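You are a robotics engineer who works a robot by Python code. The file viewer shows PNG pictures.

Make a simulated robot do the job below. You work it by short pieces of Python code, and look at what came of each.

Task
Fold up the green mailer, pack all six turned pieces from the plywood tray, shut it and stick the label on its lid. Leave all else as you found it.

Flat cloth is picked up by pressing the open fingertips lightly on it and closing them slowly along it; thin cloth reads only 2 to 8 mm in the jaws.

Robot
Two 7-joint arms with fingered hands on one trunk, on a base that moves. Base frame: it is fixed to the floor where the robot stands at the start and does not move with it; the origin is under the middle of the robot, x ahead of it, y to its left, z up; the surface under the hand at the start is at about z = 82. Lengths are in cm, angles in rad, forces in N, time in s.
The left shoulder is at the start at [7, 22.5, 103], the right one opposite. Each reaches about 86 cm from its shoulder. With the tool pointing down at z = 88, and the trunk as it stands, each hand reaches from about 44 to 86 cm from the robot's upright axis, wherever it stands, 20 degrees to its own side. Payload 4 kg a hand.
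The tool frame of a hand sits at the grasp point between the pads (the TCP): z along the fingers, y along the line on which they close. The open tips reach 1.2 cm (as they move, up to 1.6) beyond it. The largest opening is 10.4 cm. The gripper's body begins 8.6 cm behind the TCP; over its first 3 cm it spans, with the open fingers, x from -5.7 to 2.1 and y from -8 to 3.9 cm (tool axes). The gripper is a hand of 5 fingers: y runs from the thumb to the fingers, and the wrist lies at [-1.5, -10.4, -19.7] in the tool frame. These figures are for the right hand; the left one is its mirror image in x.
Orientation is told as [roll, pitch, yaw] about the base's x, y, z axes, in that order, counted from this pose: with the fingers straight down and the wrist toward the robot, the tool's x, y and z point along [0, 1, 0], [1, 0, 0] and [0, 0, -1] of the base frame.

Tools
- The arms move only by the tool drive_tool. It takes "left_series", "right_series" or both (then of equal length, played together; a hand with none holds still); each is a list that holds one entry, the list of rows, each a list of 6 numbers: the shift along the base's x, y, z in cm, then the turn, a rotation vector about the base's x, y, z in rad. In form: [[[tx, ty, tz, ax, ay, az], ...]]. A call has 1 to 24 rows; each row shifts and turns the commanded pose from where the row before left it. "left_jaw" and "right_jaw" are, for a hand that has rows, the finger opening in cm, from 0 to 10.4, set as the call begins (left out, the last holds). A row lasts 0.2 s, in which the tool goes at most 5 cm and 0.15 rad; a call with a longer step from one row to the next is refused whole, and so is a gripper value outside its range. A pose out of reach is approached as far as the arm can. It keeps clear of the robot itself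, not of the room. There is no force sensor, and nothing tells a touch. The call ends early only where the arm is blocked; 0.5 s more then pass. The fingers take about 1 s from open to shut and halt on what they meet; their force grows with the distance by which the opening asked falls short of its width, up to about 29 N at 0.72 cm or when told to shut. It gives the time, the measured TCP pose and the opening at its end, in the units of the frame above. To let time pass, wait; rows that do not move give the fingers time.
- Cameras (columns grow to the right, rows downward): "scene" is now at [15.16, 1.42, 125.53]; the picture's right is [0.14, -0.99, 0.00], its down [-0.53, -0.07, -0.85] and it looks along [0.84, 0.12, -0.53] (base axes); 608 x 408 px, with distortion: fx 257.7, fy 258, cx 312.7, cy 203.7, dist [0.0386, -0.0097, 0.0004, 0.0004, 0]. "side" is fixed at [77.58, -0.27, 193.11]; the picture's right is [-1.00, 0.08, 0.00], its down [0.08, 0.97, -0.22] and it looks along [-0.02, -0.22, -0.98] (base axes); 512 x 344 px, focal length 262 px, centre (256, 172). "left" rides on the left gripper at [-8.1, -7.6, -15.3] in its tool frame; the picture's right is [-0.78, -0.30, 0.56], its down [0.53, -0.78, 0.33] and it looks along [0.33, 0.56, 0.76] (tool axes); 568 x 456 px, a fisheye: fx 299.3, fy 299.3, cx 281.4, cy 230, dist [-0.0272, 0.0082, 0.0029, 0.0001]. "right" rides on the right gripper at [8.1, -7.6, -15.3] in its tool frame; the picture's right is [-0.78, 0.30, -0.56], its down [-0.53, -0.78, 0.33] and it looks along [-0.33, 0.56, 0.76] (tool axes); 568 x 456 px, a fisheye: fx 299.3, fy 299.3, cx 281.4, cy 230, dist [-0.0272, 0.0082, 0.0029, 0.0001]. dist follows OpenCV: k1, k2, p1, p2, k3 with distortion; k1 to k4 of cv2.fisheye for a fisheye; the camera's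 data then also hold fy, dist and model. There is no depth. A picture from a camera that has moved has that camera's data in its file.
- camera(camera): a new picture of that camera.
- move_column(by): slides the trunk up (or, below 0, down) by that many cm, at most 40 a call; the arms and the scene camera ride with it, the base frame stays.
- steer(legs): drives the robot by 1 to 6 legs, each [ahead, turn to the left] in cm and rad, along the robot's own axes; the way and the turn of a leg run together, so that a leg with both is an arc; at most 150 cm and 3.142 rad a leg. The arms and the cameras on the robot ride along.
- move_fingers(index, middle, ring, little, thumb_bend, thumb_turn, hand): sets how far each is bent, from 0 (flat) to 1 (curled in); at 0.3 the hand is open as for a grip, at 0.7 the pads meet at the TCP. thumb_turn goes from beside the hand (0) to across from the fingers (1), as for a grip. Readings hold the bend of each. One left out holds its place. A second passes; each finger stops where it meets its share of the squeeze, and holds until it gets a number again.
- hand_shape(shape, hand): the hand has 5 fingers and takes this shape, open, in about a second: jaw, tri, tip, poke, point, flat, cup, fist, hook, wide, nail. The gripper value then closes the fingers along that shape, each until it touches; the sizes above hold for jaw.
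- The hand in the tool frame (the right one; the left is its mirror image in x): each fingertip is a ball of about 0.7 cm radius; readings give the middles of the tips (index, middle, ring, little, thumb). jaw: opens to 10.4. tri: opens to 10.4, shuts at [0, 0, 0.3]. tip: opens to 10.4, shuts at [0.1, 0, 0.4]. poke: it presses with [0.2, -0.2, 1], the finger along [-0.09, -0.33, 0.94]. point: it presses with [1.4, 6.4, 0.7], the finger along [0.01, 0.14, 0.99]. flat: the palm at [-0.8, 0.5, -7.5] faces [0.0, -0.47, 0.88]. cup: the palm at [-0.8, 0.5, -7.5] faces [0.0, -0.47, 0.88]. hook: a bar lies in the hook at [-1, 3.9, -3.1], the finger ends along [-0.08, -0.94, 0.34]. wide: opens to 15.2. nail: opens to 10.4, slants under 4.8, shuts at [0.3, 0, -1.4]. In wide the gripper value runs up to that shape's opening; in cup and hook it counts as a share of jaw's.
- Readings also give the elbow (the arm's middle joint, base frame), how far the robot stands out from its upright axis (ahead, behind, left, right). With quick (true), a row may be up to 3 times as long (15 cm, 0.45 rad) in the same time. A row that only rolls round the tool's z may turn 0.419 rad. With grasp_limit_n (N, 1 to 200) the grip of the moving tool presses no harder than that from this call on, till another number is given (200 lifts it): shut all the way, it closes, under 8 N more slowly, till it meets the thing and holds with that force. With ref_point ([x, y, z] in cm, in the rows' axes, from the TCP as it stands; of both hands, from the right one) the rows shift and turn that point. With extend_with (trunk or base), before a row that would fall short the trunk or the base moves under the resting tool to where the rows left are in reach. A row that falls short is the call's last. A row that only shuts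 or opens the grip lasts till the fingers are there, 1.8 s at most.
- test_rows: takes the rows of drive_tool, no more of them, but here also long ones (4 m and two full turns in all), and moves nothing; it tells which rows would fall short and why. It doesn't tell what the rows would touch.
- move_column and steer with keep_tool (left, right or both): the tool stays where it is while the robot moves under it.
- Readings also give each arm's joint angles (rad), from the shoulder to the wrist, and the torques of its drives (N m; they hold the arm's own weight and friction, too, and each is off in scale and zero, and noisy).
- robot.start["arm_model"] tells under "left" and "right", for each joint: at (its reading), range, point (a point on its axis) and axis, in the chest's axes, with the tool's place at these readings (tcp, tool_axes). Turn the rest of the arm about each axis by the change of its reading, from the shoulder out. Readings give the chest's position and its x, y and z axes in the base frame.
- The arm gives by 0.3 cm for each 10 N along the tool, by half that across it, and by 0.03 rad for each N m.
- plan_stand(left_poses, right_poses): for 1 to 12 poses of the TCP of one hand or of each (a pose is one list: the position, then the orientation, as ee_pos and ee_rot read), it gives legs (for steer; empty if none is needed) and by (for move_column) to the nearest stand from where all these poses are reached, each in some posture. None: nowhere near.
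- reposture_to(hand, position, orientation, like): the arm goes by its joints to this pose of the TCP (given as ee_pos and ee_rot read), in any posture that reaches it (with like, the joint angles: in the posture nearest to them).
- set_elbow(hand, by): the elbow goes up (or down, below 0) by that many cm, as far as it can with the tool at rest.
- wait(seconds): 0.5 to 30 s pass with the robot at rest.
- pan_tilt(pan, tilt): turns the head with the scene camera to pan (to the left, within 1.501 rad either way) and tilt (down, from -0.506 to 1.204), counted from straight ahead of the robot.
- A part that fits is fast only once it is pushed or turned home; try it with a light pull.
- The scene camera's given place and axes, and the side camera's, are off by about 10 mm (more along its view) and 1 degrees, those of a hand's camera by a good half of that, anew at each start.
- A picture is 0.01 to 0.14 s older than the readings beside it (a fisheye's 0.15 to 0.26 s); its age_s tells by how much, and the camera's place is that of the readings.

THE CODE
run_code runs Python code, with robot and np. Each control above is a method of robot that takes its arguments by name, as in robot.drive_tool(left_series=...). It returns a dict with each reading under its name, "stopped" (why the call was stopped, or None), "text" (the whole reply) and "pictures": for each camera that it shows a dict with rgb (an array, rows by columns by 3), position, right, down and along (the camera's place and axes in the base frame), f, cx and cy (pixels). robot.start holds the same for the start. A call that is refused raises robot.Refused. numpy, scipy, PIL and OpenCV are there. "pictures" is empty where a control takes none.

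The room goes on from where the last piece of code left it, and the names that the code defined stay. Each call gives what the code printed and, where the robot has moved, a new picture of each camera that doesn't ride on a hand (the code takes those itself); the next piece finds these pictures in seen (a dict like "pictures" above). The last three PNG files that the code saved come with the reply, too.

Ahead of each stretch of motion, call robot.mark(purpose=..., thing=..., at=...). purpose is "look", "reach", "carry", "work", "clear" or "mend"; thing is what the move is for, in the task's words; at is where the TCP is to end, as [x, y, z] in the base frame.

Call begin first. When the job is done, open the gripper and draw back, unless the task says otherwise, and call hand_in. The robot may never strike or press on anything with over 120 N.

Request:
begin()

```text
The code runs in /workdir/runs/start0.
clock: 0.0
left_ee_pos: [56.3, 25.16, 102.89]
left_ee_rot: [0.0, 0.001, -0.001]
left_width: 10.35
left_shape: jaw
left_bend: [0.3, 0.3, 0.3, 0.3, 0.3, 0.97]
left_fingertips: [[-0.64, 5.75, 0.29], [1.14, 5.87, 0.41], [2.76, 6.05, 0.05], [4.34, 5.67, -1.92], [0.02, -5.94, 0.17]]
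left_joint angles: [1.33, 0.642, -0.531, 1.765, 0.92, -2.011, 0.602]
left_joint torques: [14.81, 1.42, 5.02, 1.14, -0.43, 0.71, 0.03]
left_elbow: [33.5, 41.39, 98.31]
right_ee_pos: [50.76, -25.88, 104.04]
right_ee_rot: [0.001, 0.0, -0.001]
right_width: 10.39
right_shape: jaw
right_bend: [0.3, 0.3, 0.3, 0.3, 0.3, 0.97]
right_fingertips: [[0.56, 5.81, 0.35], [-1.2, 5.84, 0.37], [-2.77, 5.89, -0.08], [-4.26, 5.66, -1.92], [0.07, -5.88, 0.16]]
right_joint angles: [1.407, 0.813, -0.611, 1.939, 1.152, -2.011, 0.768]
right_joint torques: [14.43, -0.85, 4.99, -0.42, -0.57, 0.72, 0.08]
right_elbow: [30.54, -45.16, 100.97]
trunk travel left (down, up): [-52.5, 41.5]
robot x, y, heading: [0.17, -0.08, -0.003]
stands out: [64.0, 27.0, 49.5, 53.8]
chest position: [-0.08, -0.02, 103.01]
chest axes: [[1.0, 0.0, -0.0002], [0.0, 1.0, 0.0], [0.0002, 0.0, 1.0]]
head pan, tilt: [0.14, 0.56]
at 0 s; pictures: scene, side
```

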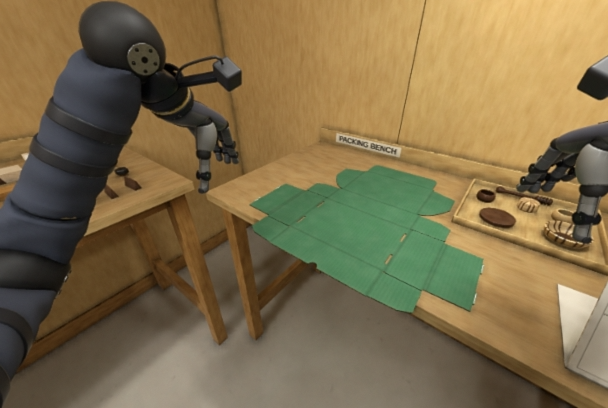

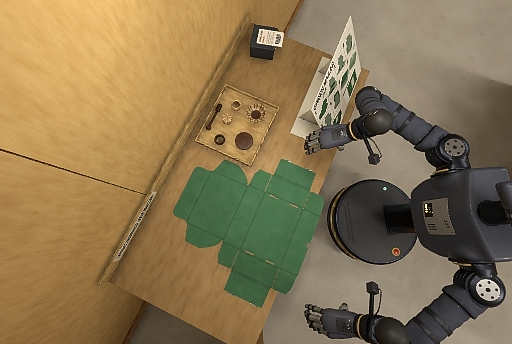

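```python
import numpy as np, cv2, json
from PIL import Image
print(robot.start.keys())
print(robot.start['arm_model'])
P={}
for c in ['scene','side','left','right']:
    r=robot.camera(camera=c)
    P[c]=r['pictures'][c]
    print(c,{k:v for k,v in P[c].items() if k!='rgb'})
def save(img,name,s=2,crop=None):
    if isinstance(img,dict): img=img['rgb']
    if crop is not None:
        x0,y0,x1,y1=crop
        img=img[y0:y1,x0:x1]
    im=cv2.resize(np.ascontiguousarray(img),None,fx=s,fy=s,interpolation=cv2.INTER_CUBIC)
    Image.fromarray(im).save(name)
save(P['side'],'side.png',4,(90,0,400,344))
save(P['scene'],'scene.png',3,(180,100,608,408))
save(np.hstack([P['left']['rgb'],P['right']['rgb']]),'hands.png',1.5)
```

```text
dict_keys(['stopped', 'text', 'clock', 'left_ee_pos', 'left_ee_rot', 'left_width', 'left_shape', 'left_bend', 'left_fingertips', 'left_joint angles', 'left_joint torques', 'left_elbow', 'right_ee_pos', 'right_ee_rot', 'right_width', 'right_shape', 'right_bend', 'right_fingertips', 'right_joint angles', 'right_joint torques', 'right_elbow', 'trunk travel left (down, up)', 'robot x, y, heading', 'stands out', 'chest position', 'chest axes', 'head pan, tilt', 'pictures', 'arm_model'])
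{'left': {'at': [1.33081, 0.6428, -0.52988, 1.76523, 0.92049, -2.0101, 0.60231], 'range': [[-1.15192, 2.96706], [-0.40143, 2.56563], [-2.56563, 2.56563], [0.03491, 2.51327], [-2.86234, 2.86234], [-2.00713, 2.00713], [-3.00197, 3.00197]], 'point': [[6.98, 15.5, 0.01], [6.98, 22.5, 0.01], [14.68, 28.44, -1.87], [33.64, 41.47, -4.73], [38.72, 37.41, 3.01], [45.88, 26.6, 19.64], [49.19, 26.6, 15.24]], 'axis': [[0.0, -1.0, 0.0], [0.2375, 0.0, 0.9714], [-0.7775, -0.5995, 0.1901], [0.3825, -0.6907, -0.6138], [-0.3396, 0.5127, -0.7886], [-0.4524, -0.8241, -0.341], [-0.6019, 0.0, 0.7985]], 'slides': [False, False, False, False, False, False, False], 'tcp': [56.33, 25.1, -0.09], 'tool_axes': [[0.0, 1.0, -0.0001], [1.0, 0.0, 0.0002], [0.0002, -0.0001, -1.0]]}, 'right': {'at': [1.40674, 0.8142, -0.60999, 1.93854, 1.15122, -2.0101, 0.7676], 'range': [[-1.15192, 2.96706], [-0.40143, 2.56563], [-2.56563, 2.56563], [0.03491, 2.51327], [-2.86234, 2.86234], [-2.00713, 2.00713], [-3.00197, 3.00197]], 'point': [[6.98, -15.5, 0.01], [6.98, -22.5, 0.01], [13.69, -29.7, -1.1], [30.42, -45.71, -2.21], [34.7, -40.55, 5.37], [40.28, -27.3, 20.79], [43.59, -27.3, 16.4]], 'axis': [[0.0, -1.0, 0.0], [-0.1631, 0.0, -0.9866], [0.6773, -0.7271, -0.112], [-0.4946, -0.5627, 0.6624], [0.2647, 0.6284, 0.7315], [0.5545, -0.7198, 0.4177], [0.6015, -0.0002, -0.7989]], 'slides': [False, False, False, False, False, False, False], 'tcp': [50.72, -25.8, 1.06], 'tool_axes': [[0.0003, 1.0, 0.0], [1.0, -0.0003, -0.0004], [-0.0004, 0.0, -1.0]]}}
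scene {'position': array([ 15.16,   1.42, 125.53]), 'right': array([ 0.1386, -0.9903,  0.    ]), 'down': array([-0.5258, -0.0736, -0.8474]), 'along': array([ 0.8392,  0.1175, -0.531 ]), 'f': 257.7, 'cx': 312.7, 'cy': 203.7, 'fy': 258.0, 'dist': array([ 0.0386, -0.0097,  0.0004,  0.0004,  0.    ]), 'model': 'radial', 'age_s': 0.042}
side {'position': array([ 77.58,  -0.27, 193.11]), 'right': array([-0.9967,  0.0811,  0.    ]), 'down': array([ 0.0791,  0.972 , -0.2214]), 'along': array([-0.018 , -0.2206, -0.9752]), 'f': 261.7, 'cx': 256.0, 'cy': 172.0, 'age_s': 0.045}
left {'position': array([ 48.7 ,  16.98, 118.23]), 'right': array([-0.296 , -0.7764, -0.5564]), 'down': array([-0.7774,  0.5344, -0.3319]), 'along': array([ 0.555 ,  0.3343, -0.7618]), 'f': 299.3, 'cx': 281.4, 'cy': 230.0, 'fy': 299.3, 'dist': array([-0.0272,  0.0082,  0.0029,  0.0001]), 'model': 'fisheye', 'age_s': 0.188}
right {'position': array([ 43.02, -17.69, 119.31]), 'right': array([ 0.2958, -0.7765,  0.5562]), 'down': array([-0.7776, -0.534 , -0.332 ]), 'along': array([ 0.5549, -0.3343, -0.7618]), 'f': 299.3, 'cx': 281.4, 'cy': 230.0, 'fy': 299.3, 'dist': array([-0.0272,  0.0082,  0.0029,  0.0001]), 'model': 'fisheye', 'age_s': 0.185}
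at 0 s; pictures: side.png, scene.png, hands.png
```

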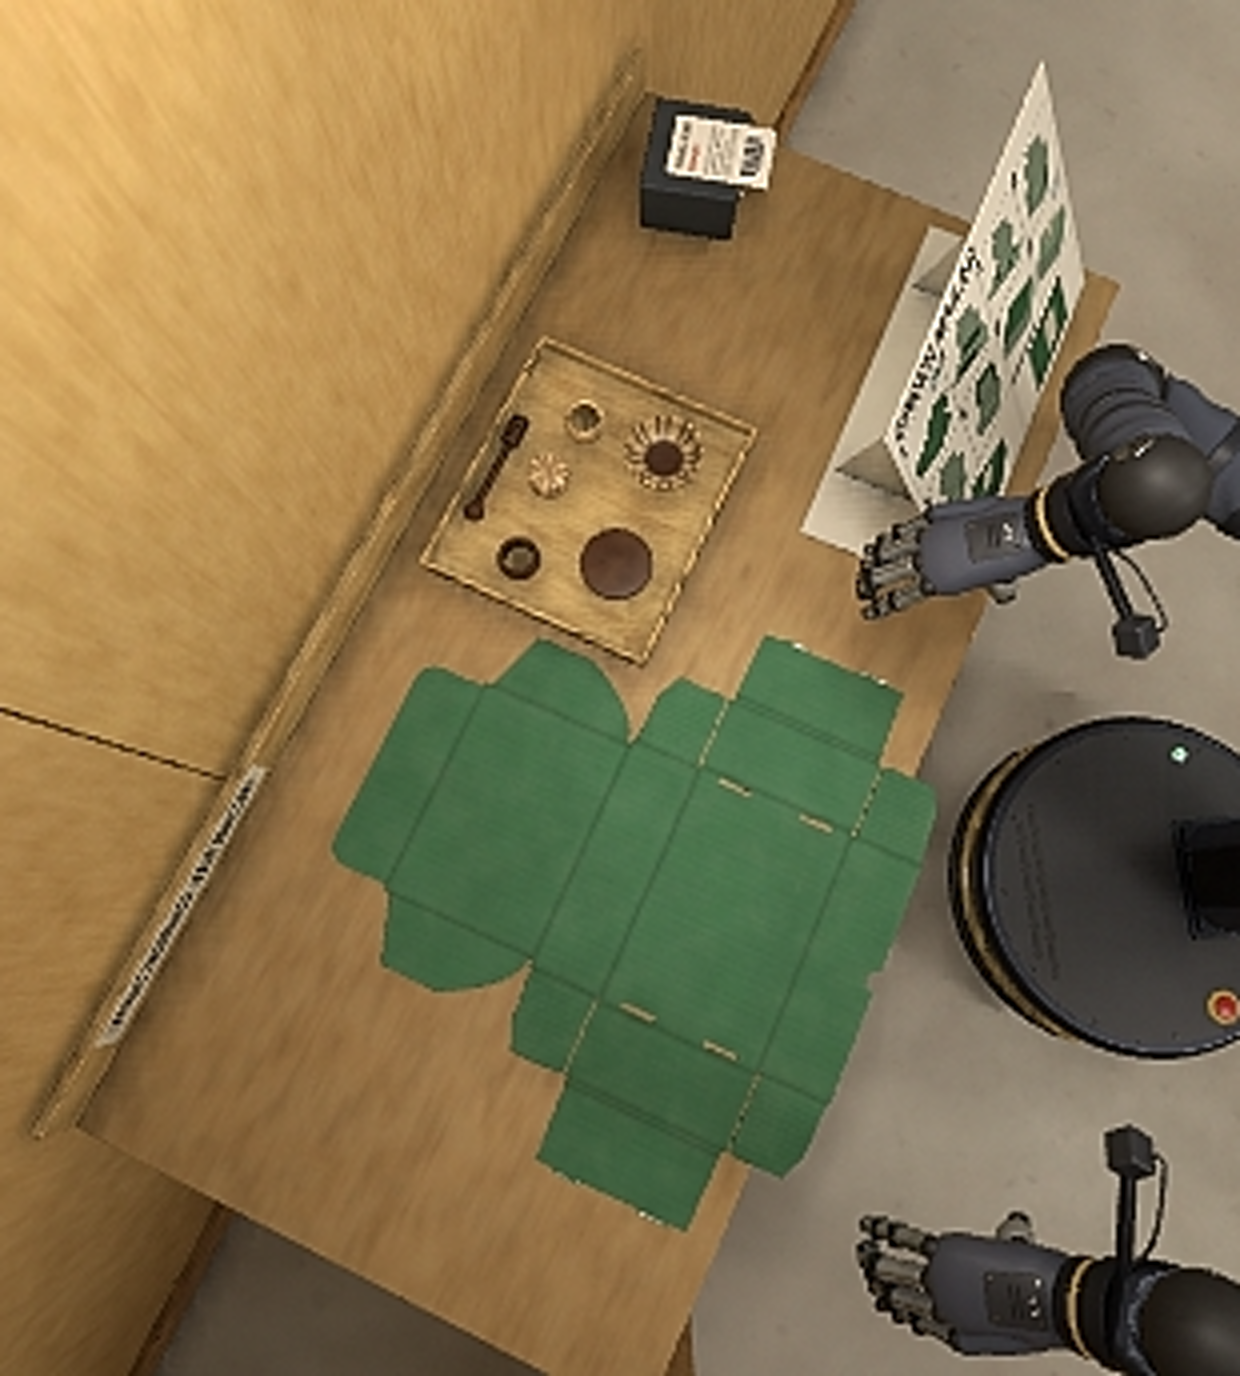

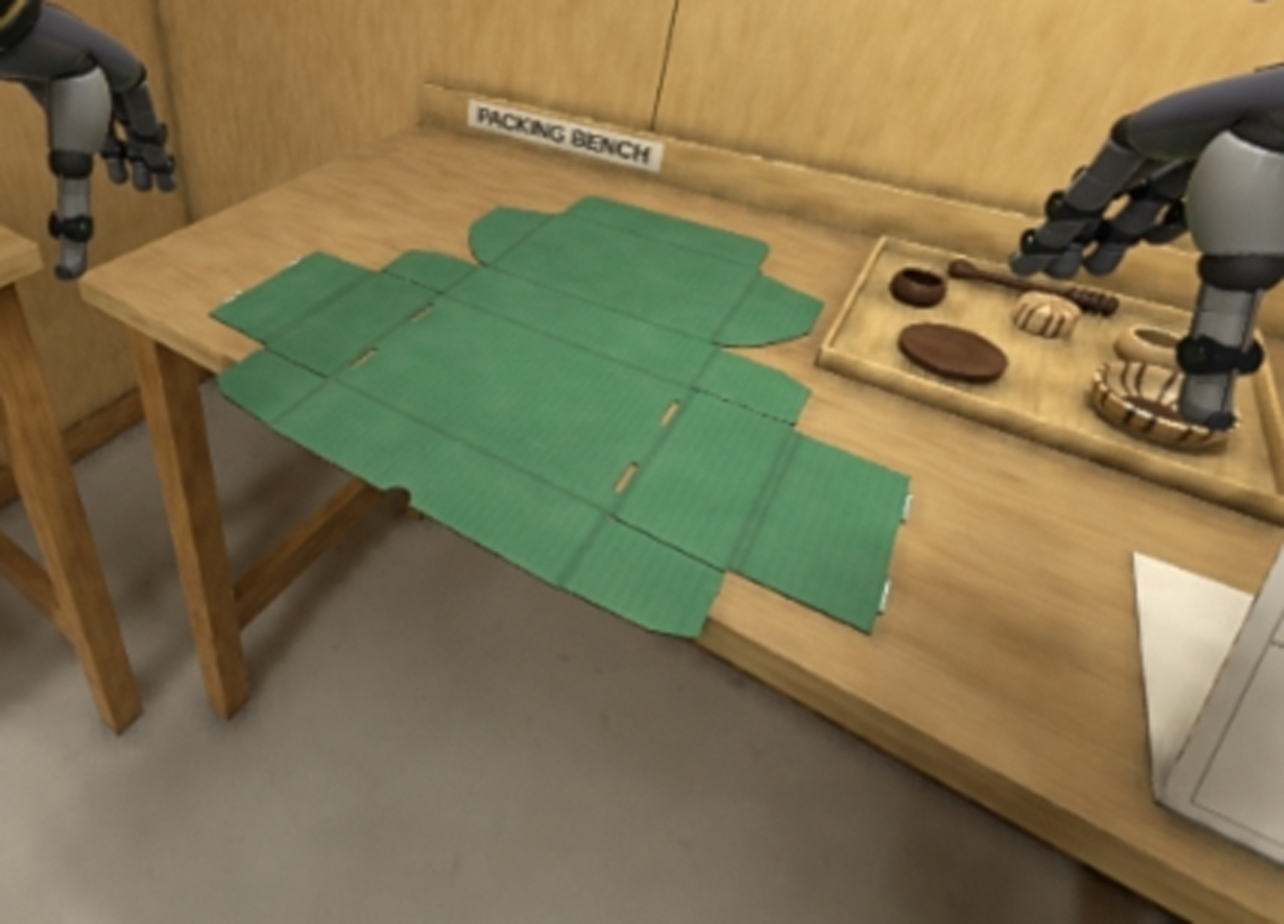

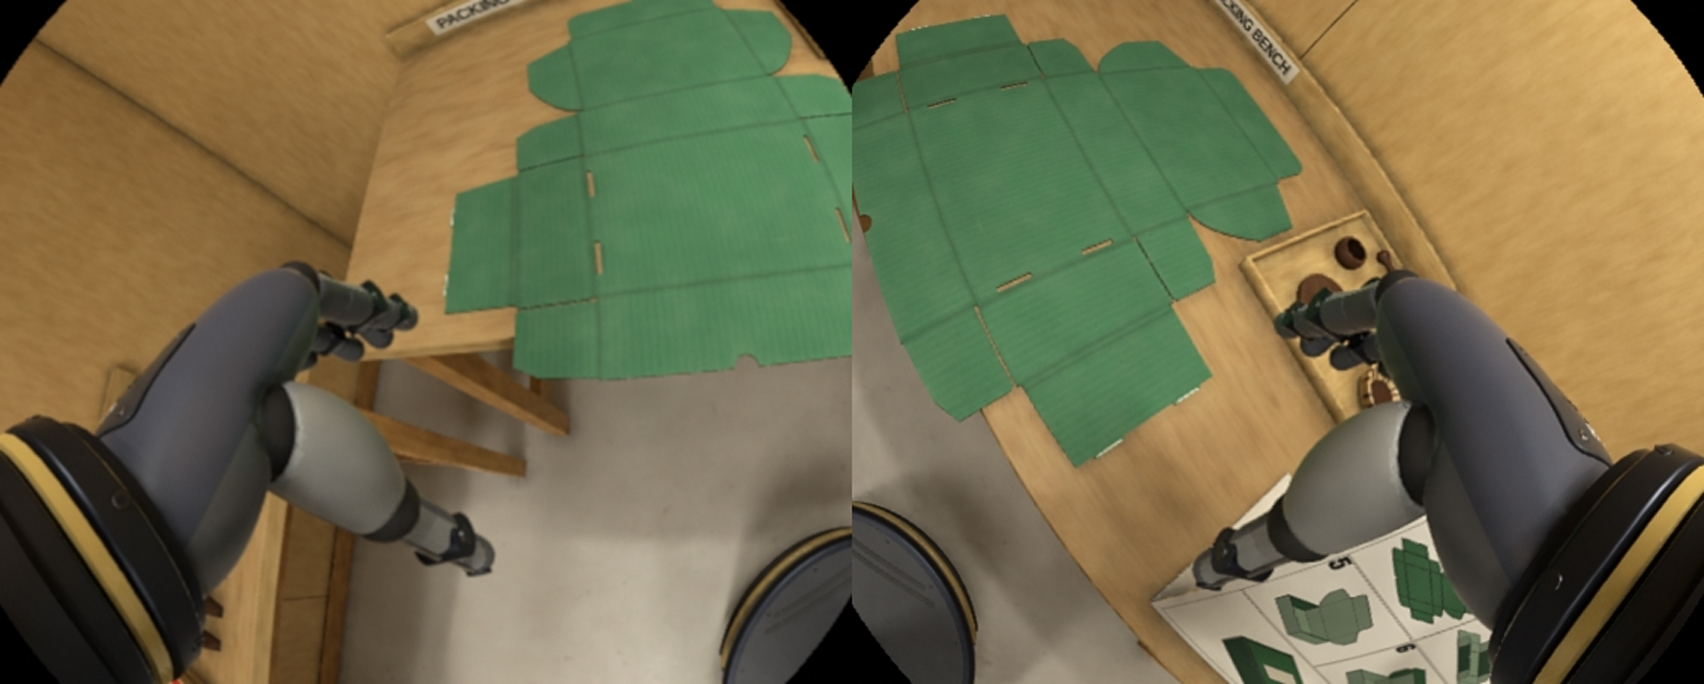

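```python
src='''
import numpy as np, cv2
from PIL import Image
from scipy.spatial.transform import Rotation as Rot
def ray(p,u,v):
    uv=np.array([[[u,v]]],float)
    K=np.array([[p['f'],0,p['cx']],[0,p.get('fy',p['f']),p['cy']],[0,0,1]])
    m=p.get('model')
    if m=='fisheye':
        x,y=(u-p['cx'])/p['f'],(v-p['cy'])/p.get('fy',p['f'])
        td=np.hypot(x,y); k=p['dist']; t=td
        for _ in range(20):
            t=td/(1+k[0]*t**2+k[1]*t**4+k[2]*t**6+k[3]*t**8)
        s=np.sin(t)/max(td,1e-9)
        d=np.array([x*s,y*s,np.cos(t)])
    elif m=='radial':
        x,y=cv2.undistortPoints(uv,K,np.array(p['dist']))[0,0]; d=np.array([x,y,1])
    else:
        d=np.array([(u-p['cx'])/p['f'],(v-p['cy'])/p['f'],1])
    w=d[0]*np.array(p['right'])+d[1]*np.array(p['down'])+d[2]*np.array(p['along'])
    return w/np.linalg.norm(w)
def onz(p,u,v,z):
    d=ray(p,u,v); o=np.array(p['position']); return o+d*(z-o[2])/d[2]
def proj(p,X):
    X=np.asarray(X,float); D=X-np.array(p['position'])
    x=D@np.array(p['right']); y=D@np.array(p['down']); z=D@np.array(p['along'])
    m=p.get('model')
    if m=='fisheye':
        r=np.hypot(x,y); t=np.arctan2(r,z); k=p['dist']
        td=t*(1+k[0]*t**2+k[1]*t**4+k[2]*t**6+k[3]*t**8); s=td/np.maximum(r,1e-9)
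        a,b=x*s,y*s
    else:
        z=np.maximum(z,1e-3)
        a,b=x/z,y/z
        if m=='radial':
            k1,k2,p1,p2,k3=p['dist']; r2=a*a+b*b; r2c=np.minimum(r2,3.0); c=1+k1*r2c+k2*r2c**2+k3*r2c**3
            a,b=a*c+2*p1*a*b+p2*(r2+2*a*a), b*c+p1*(r2+2*b*b)+2*p2*a*b
    return np.stack([a*p['f']+p['cx'],b*p.get('fy',p['f'])+p['cy']],-1)
def tri(obs):
    A=np.zeros((3,3));b=np.zeros(3)
    for p,u,v in obs:
        d=ray(p,u,v);M=np.eye(3)-np.outer(d,d);A+=M;b+=M@np.array(p['position'])
    X=np.linalg.solve(A,b)
    return X,[float(np.linalg.norm(np.cross(X-np.array(p['position']),ray(p,u,v)))) for p,u,v in obs]
def plane_view(p,O,ex,ey,xr,yr,s=20):
    xs=np.arange(xr[0],xr[1],1/s); ys=np.arange(yr[1],yr[0],-1/s)
    XX,YY=np.meshgrid(xs,ys)
    W=np.array(O)+XX[...,None]*np.array(ex)+YY[...,None]*np.array(ey)
    uv=proj(p,W).astype(np.float32)
    return cv2.remap(np.ascontiguousarray(p['rgb']),uv[...,0],uv[...,1],cv2.INTER_CUBIC)
def grid(im,xr,yr,s,step=5,col=(255,255,0)):
    im=im.copy(); ov=im.copy()
    for x in np.arange(np.ceil(xr[0]/step)*step,xr[1],step):
        c=int(round((x-xr[0])*s)); cv2.line(ov,(c,0),(c,im.shape[0]),col,1)
    for y in np.arange(np.ceil(yr[0]/step)*step,yr[1],step):
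        c=int(round((yr[1]-y)*s)); cv2.line(ov,(0,c),(im.shape[1],c),col,1)
    im=cv2.addWeighted(im,0.7,ov,0.3,0)
    for x in np.arange(np.ceil(xr[0]/step)*step,xr[1],step):
        c=int(round((x-xr[0])*s)); cv2.putText(im,'%g'%x,(c+2,12),0,0.45,(255,255,255),1)
    for y in np.arange(np.ceil(yr[0]/step)*step,yr[1],step):
        c=int(round((yr[1]-y)*s)); cv2.putText(im,'%g'%y,(2,c-2),0,0.45,(255,255,255),1)
    return im
def save(img,name,s=2,crop=None):
    if isinstance(img,dict): img=img['rgb']
    if crop is not None:
        x0,y0,x1,y1=crop
        img=img[y0:y1,x0:x1]
    im=cv2.resize(np.ascontiguousarray(img),None,fx=s,fy=s,interpolation=cv2.INTER_CUBIC)
    Image.fromarray(im).save(name)
'''
open('util.py','w').write(src); exec(src)
def cam(c): return robot.camera(camera=c)['pictures'][c]
robot.mark(purpose='look',thing='instruction card',at=[50.8,-25.9,104])
r=robot.pan_tilt(pan=-0.95,tilt=0.5)
P['scene2']=cam('scene')
save(P['scene2'],'scene.png',2.5)
```

```text
at 2 s; pictures: scene, side, scene.png
```

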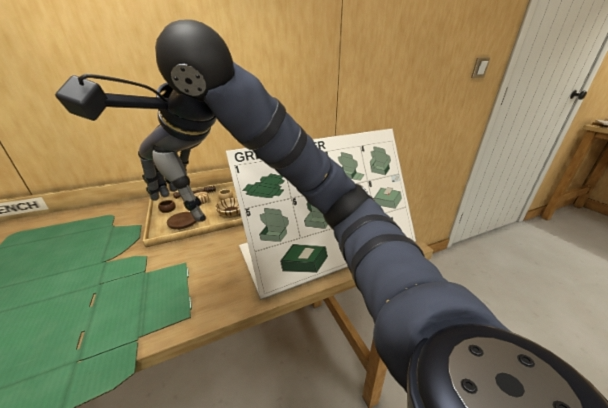

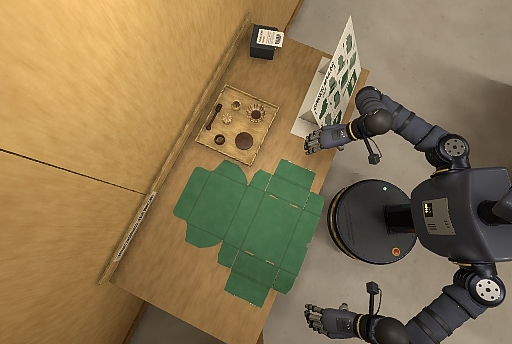

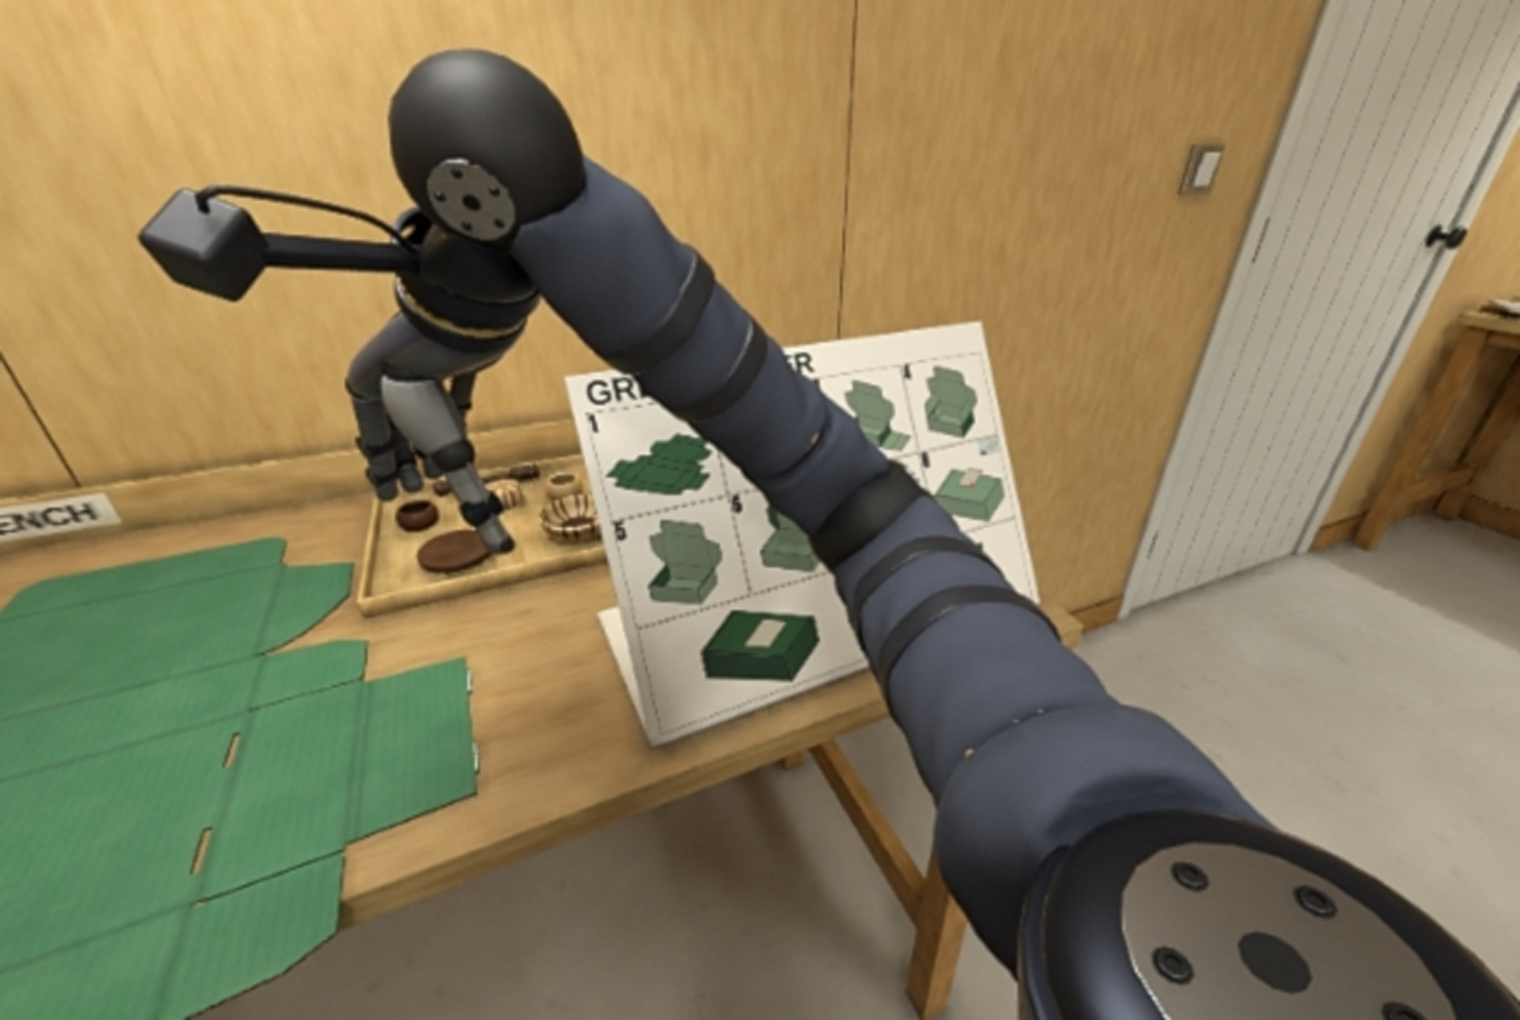

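```python
def px(X,Y,s,x0=0,y0=0): return ((X+.5)/s-.5+x0,(Y+.5)/s-.5+y0)
S={'RB':[(735,788),(670,412),(811,148),(1097,247)],'RF':[(816,823),(627,477),(843,222),(1014,283)],
   'LB':[(638,1012),(422,312),(591,183),(1014,86)],'LF':[(720,1050),(363,357),(598,258),(942,103)]}
for k,(a,b,c,d) in S.items():
    obs=[(P['side'],*px(*a,4,90,0)),(P['scene'],*px(*b,3,180,100)),(P['left'],*px(*c,1.5)),(P['right'],*px(d[0]-852,d[1],1.5))]
    X,e=tri(obs); print(k,X.round(2),np.round(e,2), tri(obs[2:])[0].round(2))
    print('   ',[onz(*o,82)[:2].round(1) for o in obs])
```

```text
RB [ 68.39 -13.51  82.73] [0.83 1.18 0.71 1.16] [ 67.57 -12.78  82.67]
    [array([ 69. , -14.1]), array([ 71. , -14.7]), array([ 68.1, -13.4]), array([ 67.8, -12.7])]
RF [60.27 -9.18 82.79] [0.81 0.95 0.54 1.11] [59.66 -8.57 82.67]
    [array([60.8, -9.7]), array([ 62.2, -10.1]), array([60.2, -9.2]), array([59.7, -8.4])]
LB [80.18  8.39 83.09] [1.01 1.28 0.86 1.15] [79.    8.65 83.03]
    [array([81. ,  7.9]), array([84.3,  8.7]), array([80. ,  8.4]), array([79.9,  9.4])]
LF [72.17 12.81 82.97] [1.15 1.08 0.78 1.07] [71.17 13.04 82.92]
    [array([73.1, 12.2]), array([75.4, 13.4]), array([71.9, 12.9]), array([71.7, 13.8])]
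at 2 s; pictures: none, as the robot has not moved
```

```python
th=np.radians(-28.2); eu=np.array([np.cos(th),np.sin(th),0]); ev=np.array([-np.sin(th),np.cos(th),0])
O=np.array([70.0,-0.2,82.5])
def bview(p,xr=(-36,36),yr=(-22,46),s=18,dz=0):
    return grid(plane_view(p,O+[0,0,dz],-ev,eu,xr,yr,s),xr,yr,s)
save(bview(P['right']),'a.png',1)
save(bview(P['left']),'b.png',1)
save(bview(P['side'],(-55,90),(-50,55),11),'c.png',1)
```

```text
at 2 s; pictures: a.png, b.png, c.png
```

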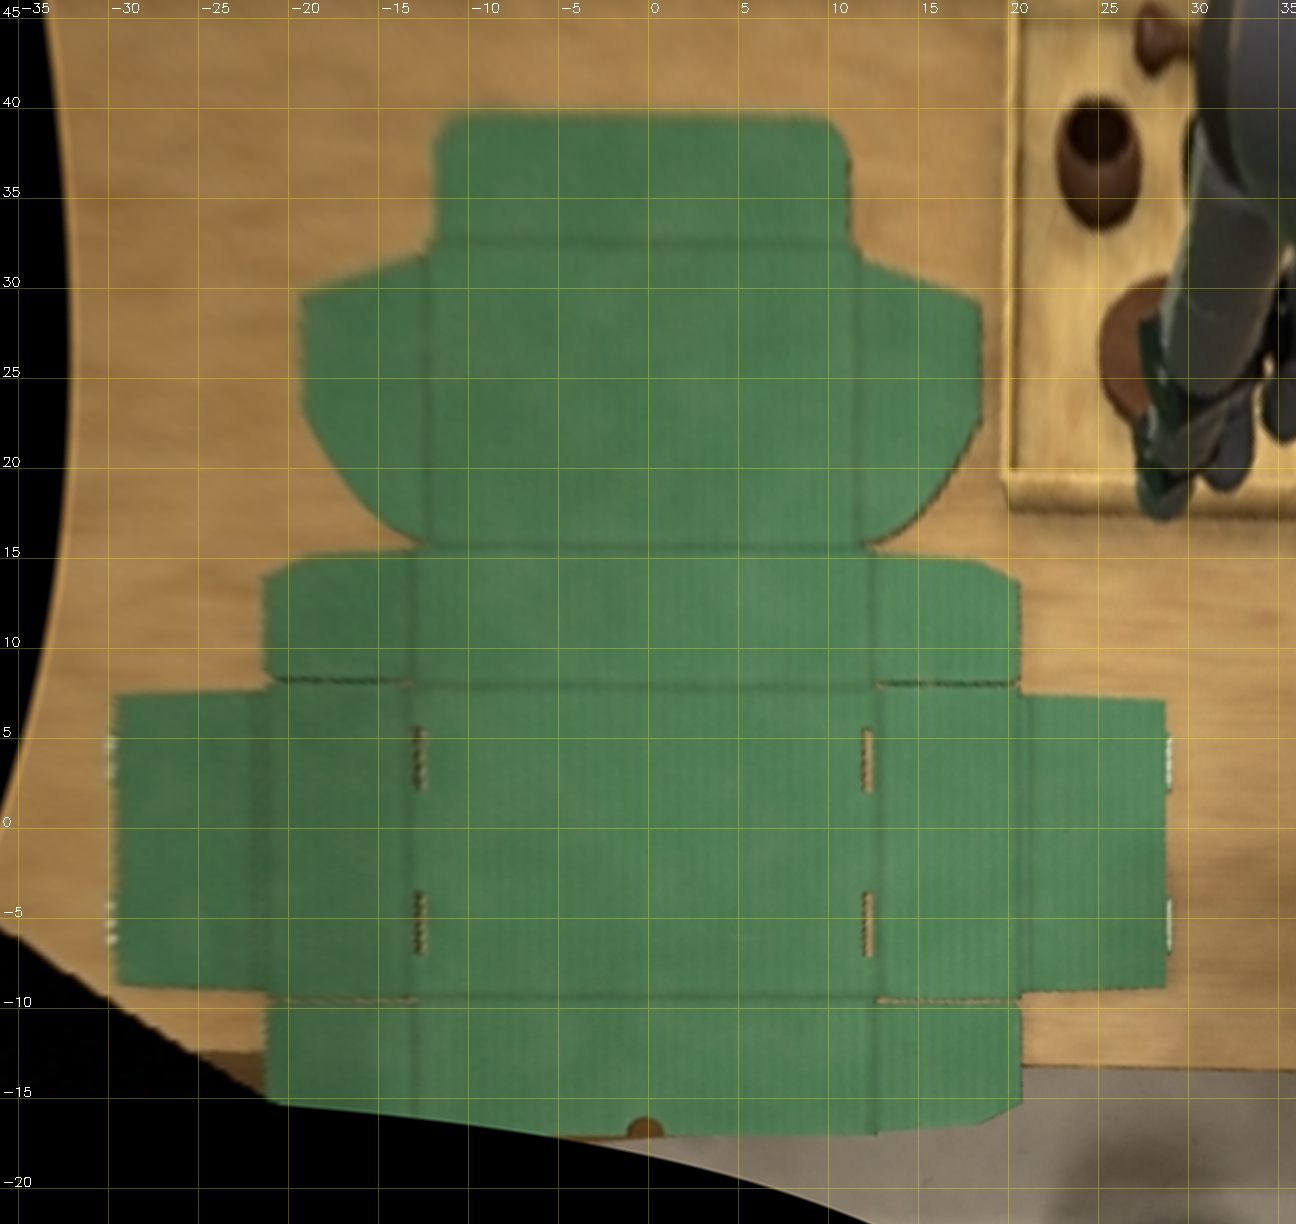

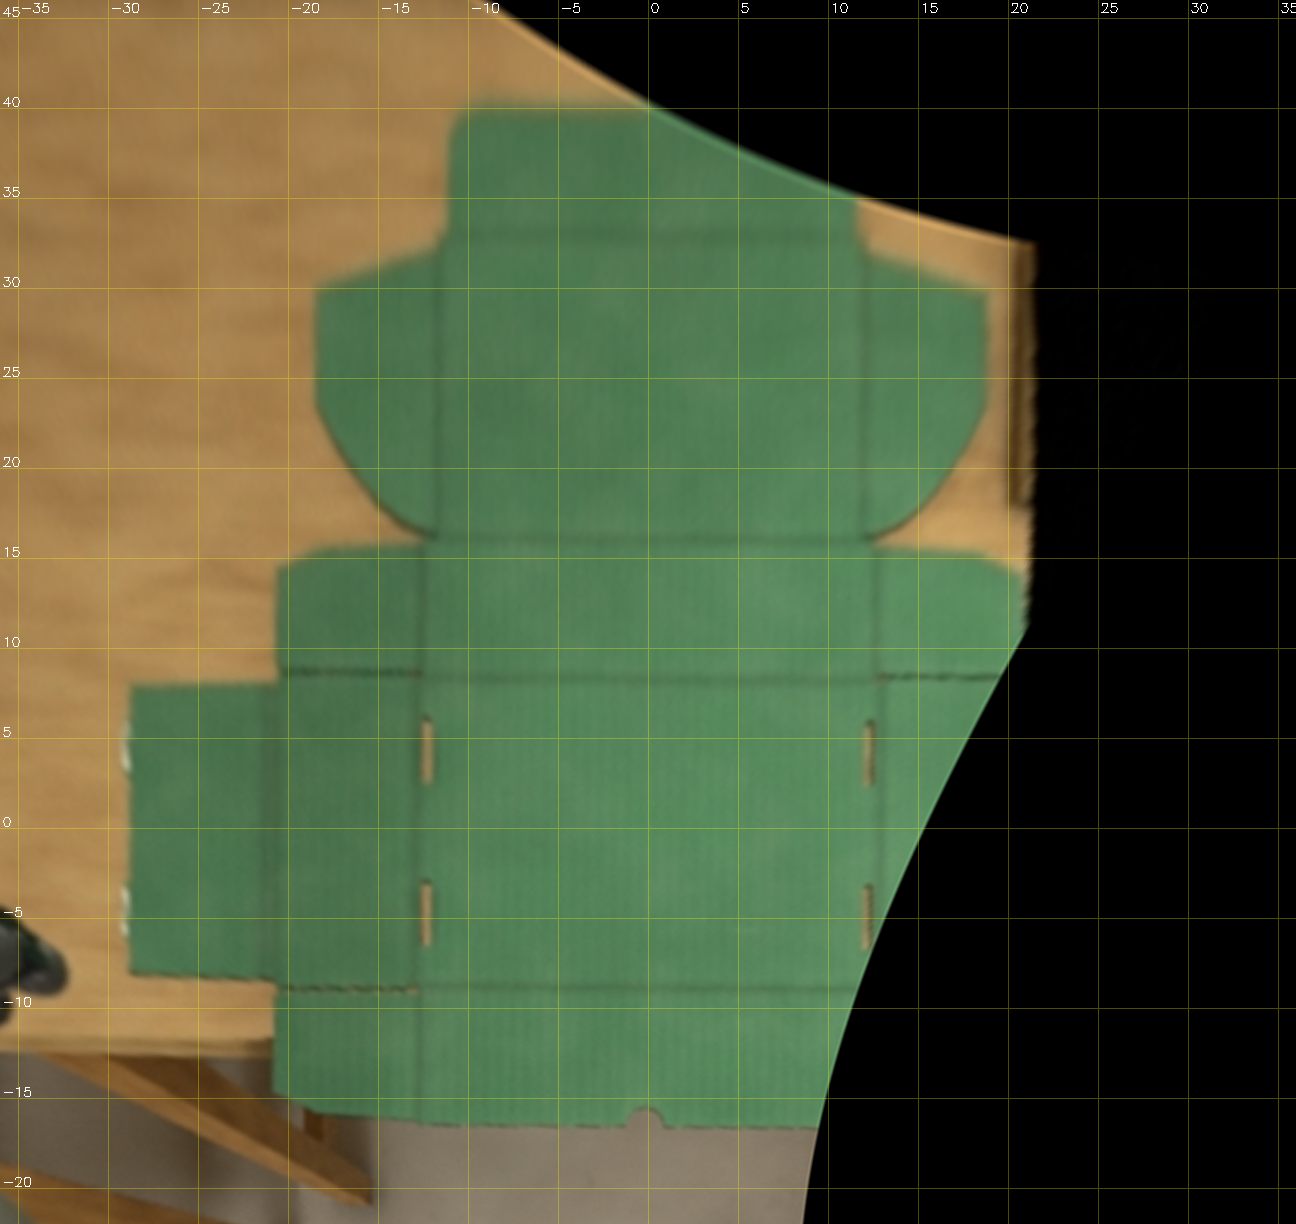

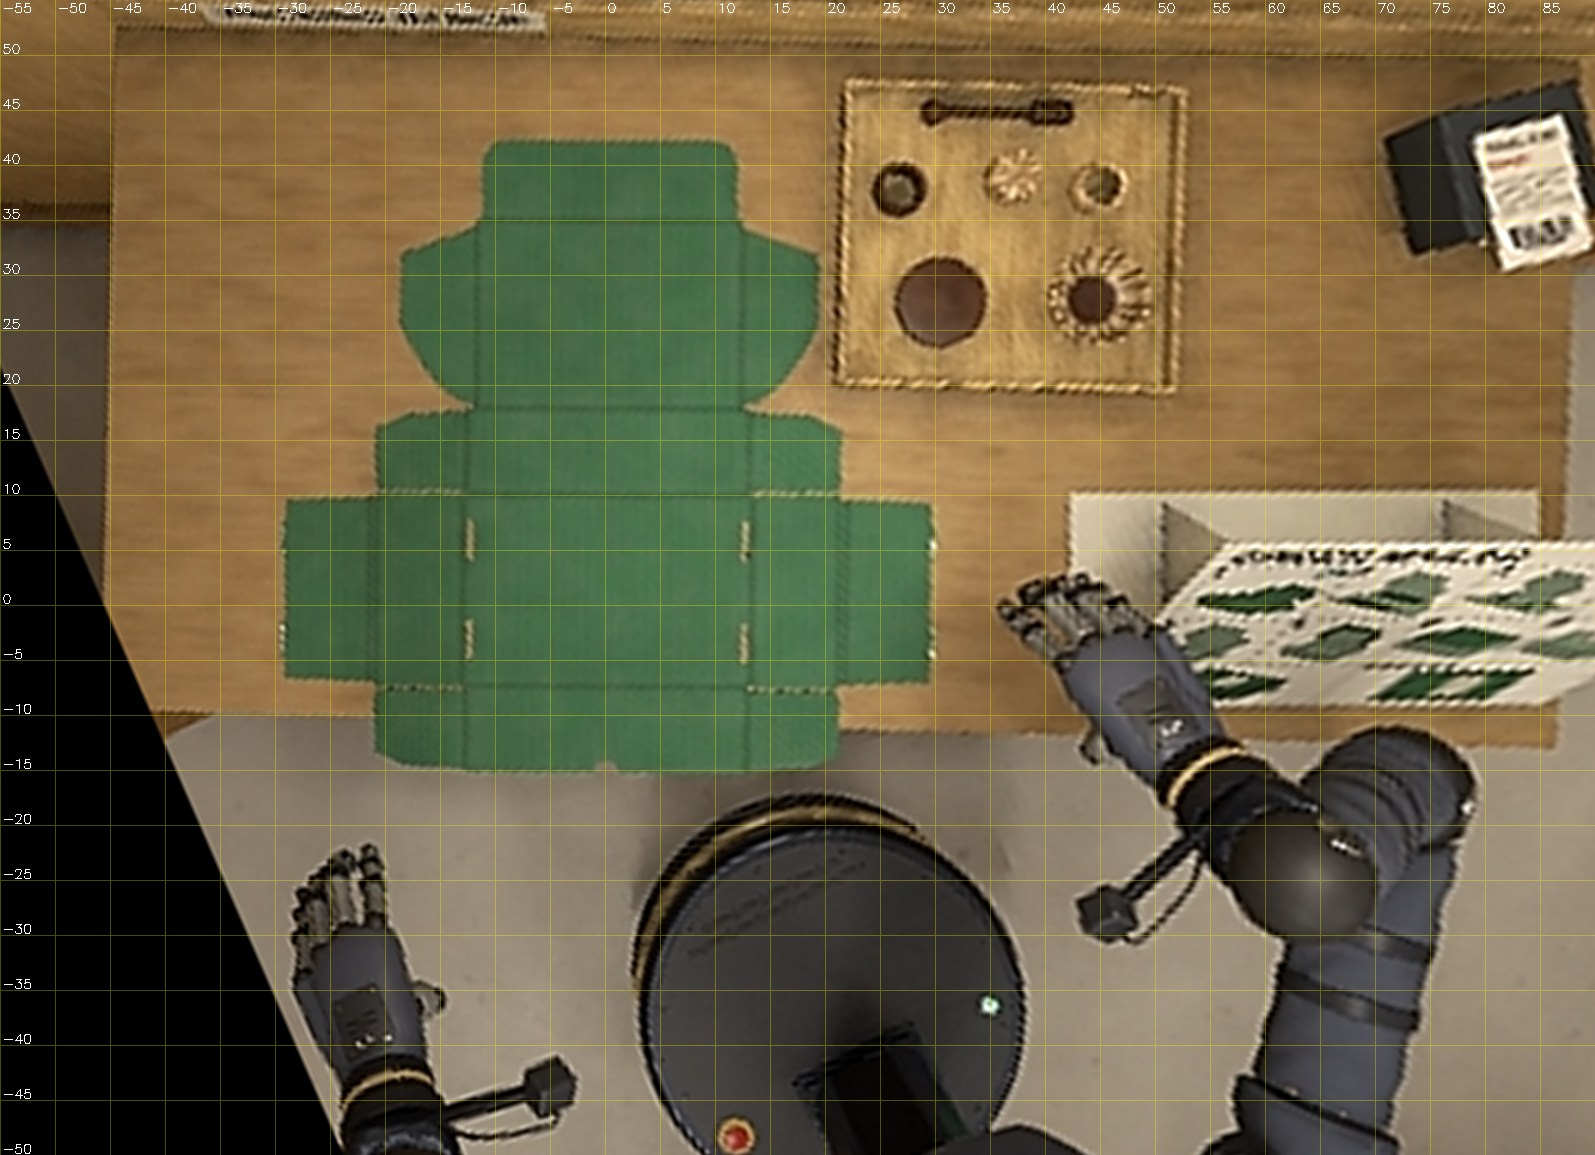

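```python
import time
src2='''
from scipy.optimize import least_squares
AM=robot.start['arm_model']
R0=np.array([[0,1,0],[1,0,0],[0,0,-1.]]).T
def rot_of(rpy): return Rot.from_euler('xyz',rpy).as_matrix()@R0
def rpy_of(R): return Rot.from_matrix(R@R0.T).as_euler('xyz')
def rv(a):
    a=np.asarray(a,float); t=np.linalg.norm(a)
    if t<1e-12: return np.eye(3)
    k=a/t; K=np.array([[0,-k[2],k[1]],[k[2],0,-k[0]],[-k[1],k[0],0]])
    return np.eye(3)+np.sin(t)*K+(1-np.cos(t))*K@K
def lg(R): return Rot.from_matrix(R).as_rotvec()
def fk(h,q,full=False):
    m=AM[h]; R=np.eye(3); t=np.zeros(3); pts=[]; axs=[]
    for i in range(7):
        a=np.array(m['axis'][i]); a=a/np.linalg.norm(a); p=np.array(m['point'][i])
        pts.append(R@p+t); axs.append(R@a)
        Ri=rv(a*(q[i]-m['at'][i])); t=R@(p-Ri@p)+t; R=R@Ri
    p=R@np.array(m['tcp'])+t; Rt=R@np.array(m['tool_axes']).T
    return (p,Rt,np.array(pts),np.array(axs)) if full else (p,Rt)
def ik(h,p,R,q0=None,it=80,marg=0.05):
    m=AM[h]; lo,hi=np.array(m['range']).T; lo=lo+marg; hi=hi-marg
    q=np.clip(np.array(m['at'] if q0 is None else q0,float),lo,hi)
    for _ in range(it):
        pp,RR,pts,axs=fk(h,q,True)
        e=np.r_[(p-pp)/30,lg(R@RR.T)]
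        if np.linalg.norm(e)<2e-4: break
        J=np.vstack([np.cross(axs,pp-pts).T/30,axs.T])
        w=np.ones(7)
        for _k in range(3):
            Jw=J*w; dq=w*(Jw.T@np.linalg.solve(Jw@Jw.T+1e-3*np.eye(6),e))
            bad=((q<=lo+1e-6)&(dq<0))|((q>=hi-1e-6)&(dq>0))
            if not bad.any(): break
            w[bad]=0
        n=np.abs(dq).max()
        if n>0.3: dq*=0.3/n
        q=np.clip(q+dq,lo,hi)
    pp,RR,pts,axs=fk(h,q,True)
    return q,np.linalg.norm(p-pp),np.linalg.norm(lg(R@RR.T)),pts
'''
open('util2.py','w').write(src2); exec(src2)
print('other table corner',onz(P['scene'],192,182,82),onz(P['scene'],222,343,0),onz(P['scene'],255,337,0),onz(P['scene'],165,288,0))
# card corners
for n,a,b in [('TL',px(567,377,2.5),px(886,437,4,90,0)),('TR',px(981,322,2.5),px(1042,62,4,90,0))]:
    X,e=tri([(P['scene2'],*a),(P['side'],*b)]); print(n,X.round(1),np.round(e,1),'blank',((X-O)@-ev).round(1),((X-O)@eu).round(1))
# reach map, right hand; chest frame
def ori(yaw,pitch,roll=0): # pitch>0: fingers tilt forward
    return rv([0,0,np.radians(yaw)])@rv([0,-np.radians(pitch),0])@rv([np.radians(roll),0,0])@R0
for cz in (103,113,123,133):
  print('chest',cz)
  for name,X,z,R in [('down',5,88,ori(0,0)),('y45',5,85,ori(45,0)),('y90',13,86,ori(90,0)),('y90p-20',13,86,ori(90,-20)),('fwd',5,82,ori(0,90)),('fwd60',5,82,ori(20,60)),('side',28,84,ori(90,60)),('back',0,88,ori(0,-30)),('hi',5,110,ori(0,30))]:
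    ok=[]
    for d in range(25,95,5):
        q,e1,e2,pts=ik('right',np.array([d,-X,z-cz]),R)
        if e1<0.2 and e2<0.01: ok.append(d)
    print('  ',name,ok)
```

```text
other table corner [92.60103908 56.66341387 82.        ] [80.51056642 55.38546728  0.        ] [85.47908315 40.39918465  0.        ] [107.54784867 103.47626847   0.        ]
TL [ 55.3 -39.8 110.3] [0.2 0.2] blank 41.8 5.8
TR [ 35.2 -77.1 110.2] [0.7 0.7] blank 84.3 5.7
chest 103
   down [40, 45, 50, 55, 60, 65, 70, 75]
   y45 [40, 45, 50, 55, 60, 65, 70, 75]
   y90 [35, 40, 45, 50, 55, 60, 65]
   y90p-20 [30, 35, 40, 45, 50, 55, 60, 65]
   fwd [25, 30, 35, 40, 45, 50, 55, 60, 65, 70, 75, 80]
   fwd60 [40, 45, 50, 55, 60, 65, 70, 75, 80, 85]
   side [25, 30, 35, 40, 45, 50, 55, 60]
   back [25, 30, 35, 40, 45, 50, 55, 60, 65]
   hi [30, 35, 40, 45, 50, 55, 60, 65, 70, 75, 80, 85]
chest 113
   down [40, 45, 50, 55, 60, 65, 70, 75]
   y45 [35, 40, 45, 50, 55, 60, 65, 70, 75]
   y90 [30, 35, 40, 45, 50, 55, 60, 65]
   y90p-20 [30, 35, 40, 45, 50, 55, 60, 65]
   fwd [25, 30, 35, 40, 45, 50, 55, 60, 65, 70]
   fwd60 [25, 30, 35, 40, 45, 50, 55, 60, 65, 70, 75, 80]
   side [25, 30, 35, 40, 45, 50, 55]
   back [25, 30, 35, 40, 45, 50, 55, 60, 65]
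   hi [45, 50, 55, 60, 65, 70, 75, 80, 85]
chest 123
   down [30, 35, 40, 45, 50, 55, 60, 65, 70, 75]
   y45 [30, 35, 40, 45, 50, 55, 60, 65, 70]
   y90 [25, 30, 35, 40, 45, 50, 55, 60, 65]
   y90p-20 [25, 30, 35, 40, 45, 50, 55, 60, 65]
   fwd [25, 30, 35, 40, 45, 50, 55, 60]
   fwd60 [25, 30, 35, 40, 45, 50, 55, 60, 65, 70, 75]
   side [25, 30, 35, 40, 45]
   back [25, 30, 35, 40, 45, 50, 55, 60, 65]
   hi [45, 50, 55, 60, 65, 70, 75, 80, 85]
chest 133
   down [25, 30, 35, 40, 45, 50, 55, 60, 65, 70]
   y45 [25, 30, 35, 40, 45, 50, 55, 60, 65, 70]
   y90 [25, 30, 35, 40, 45, 50, 55, 60]
   y90p-20 [25, 30, 35, 40, 45, 50, 55, 60]
   fwd [30, 35]
   fwd60 [25, 30, 35, 40, 45, 50, 55, 60, 65]
   side [25, 30, 35]
   back [25, 30, 35, 40, 45, 50, 55, 60]
   hi [45, 50, 55, 60, 65, 70, 75, 80, 85]
at 2 s; pictures: none, as the robot has not moved
```

```python
xr=(-110,60); yr=(-40,130)
ims=[grid(plane_view(P[c],[0,0,z],[0,-1,0],[1,0,0],xr,yr,4),xr,yr,4,20) for c,z in [('left',0),('left',82),('side',0),('scene',82)]]
save(np.vstack([np.hstack(ims[:2]),np.hstack(ims[2:])]),'a.png',1)
def sim_legs(legs,s=(0.17,-0.08,-0.003)):
    x,y,h=s
    for d,t in legs:
        if abs(t)<1e-6: x+=d*np.cos(h); y+=d*np.sin(h)
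        else: x+=d/t*(np.sin(h+t)-np.sin(h)); y+=d/t*(np.cos(h)-np.cos(h+t)); h+=t
    return np.array([x,y,h])
tgt=O-55*eu-2*ev; print(tgt)
f=lambda v: sim_legs([[6,v[0]],[v[1],0],[8,th+0.003-v[0]]])[:2]-tgt[:2]
v=least_squares(f,[1,20]).x; legs=[[6,float(v[0])],[float(v[1]),0],[8,float(th+0.003-v[0])]]; print(legs,sim_legs(legs))
```

```text
[20.58320861 24.02768516 82.5       ]
[[6, 1.1352253414352895], [20.78491254771219, 0], [8, -1.6244081904976904]] [20.58320861 24.02768516 -0.49218285]
at 2 s; pictures: a.png
```

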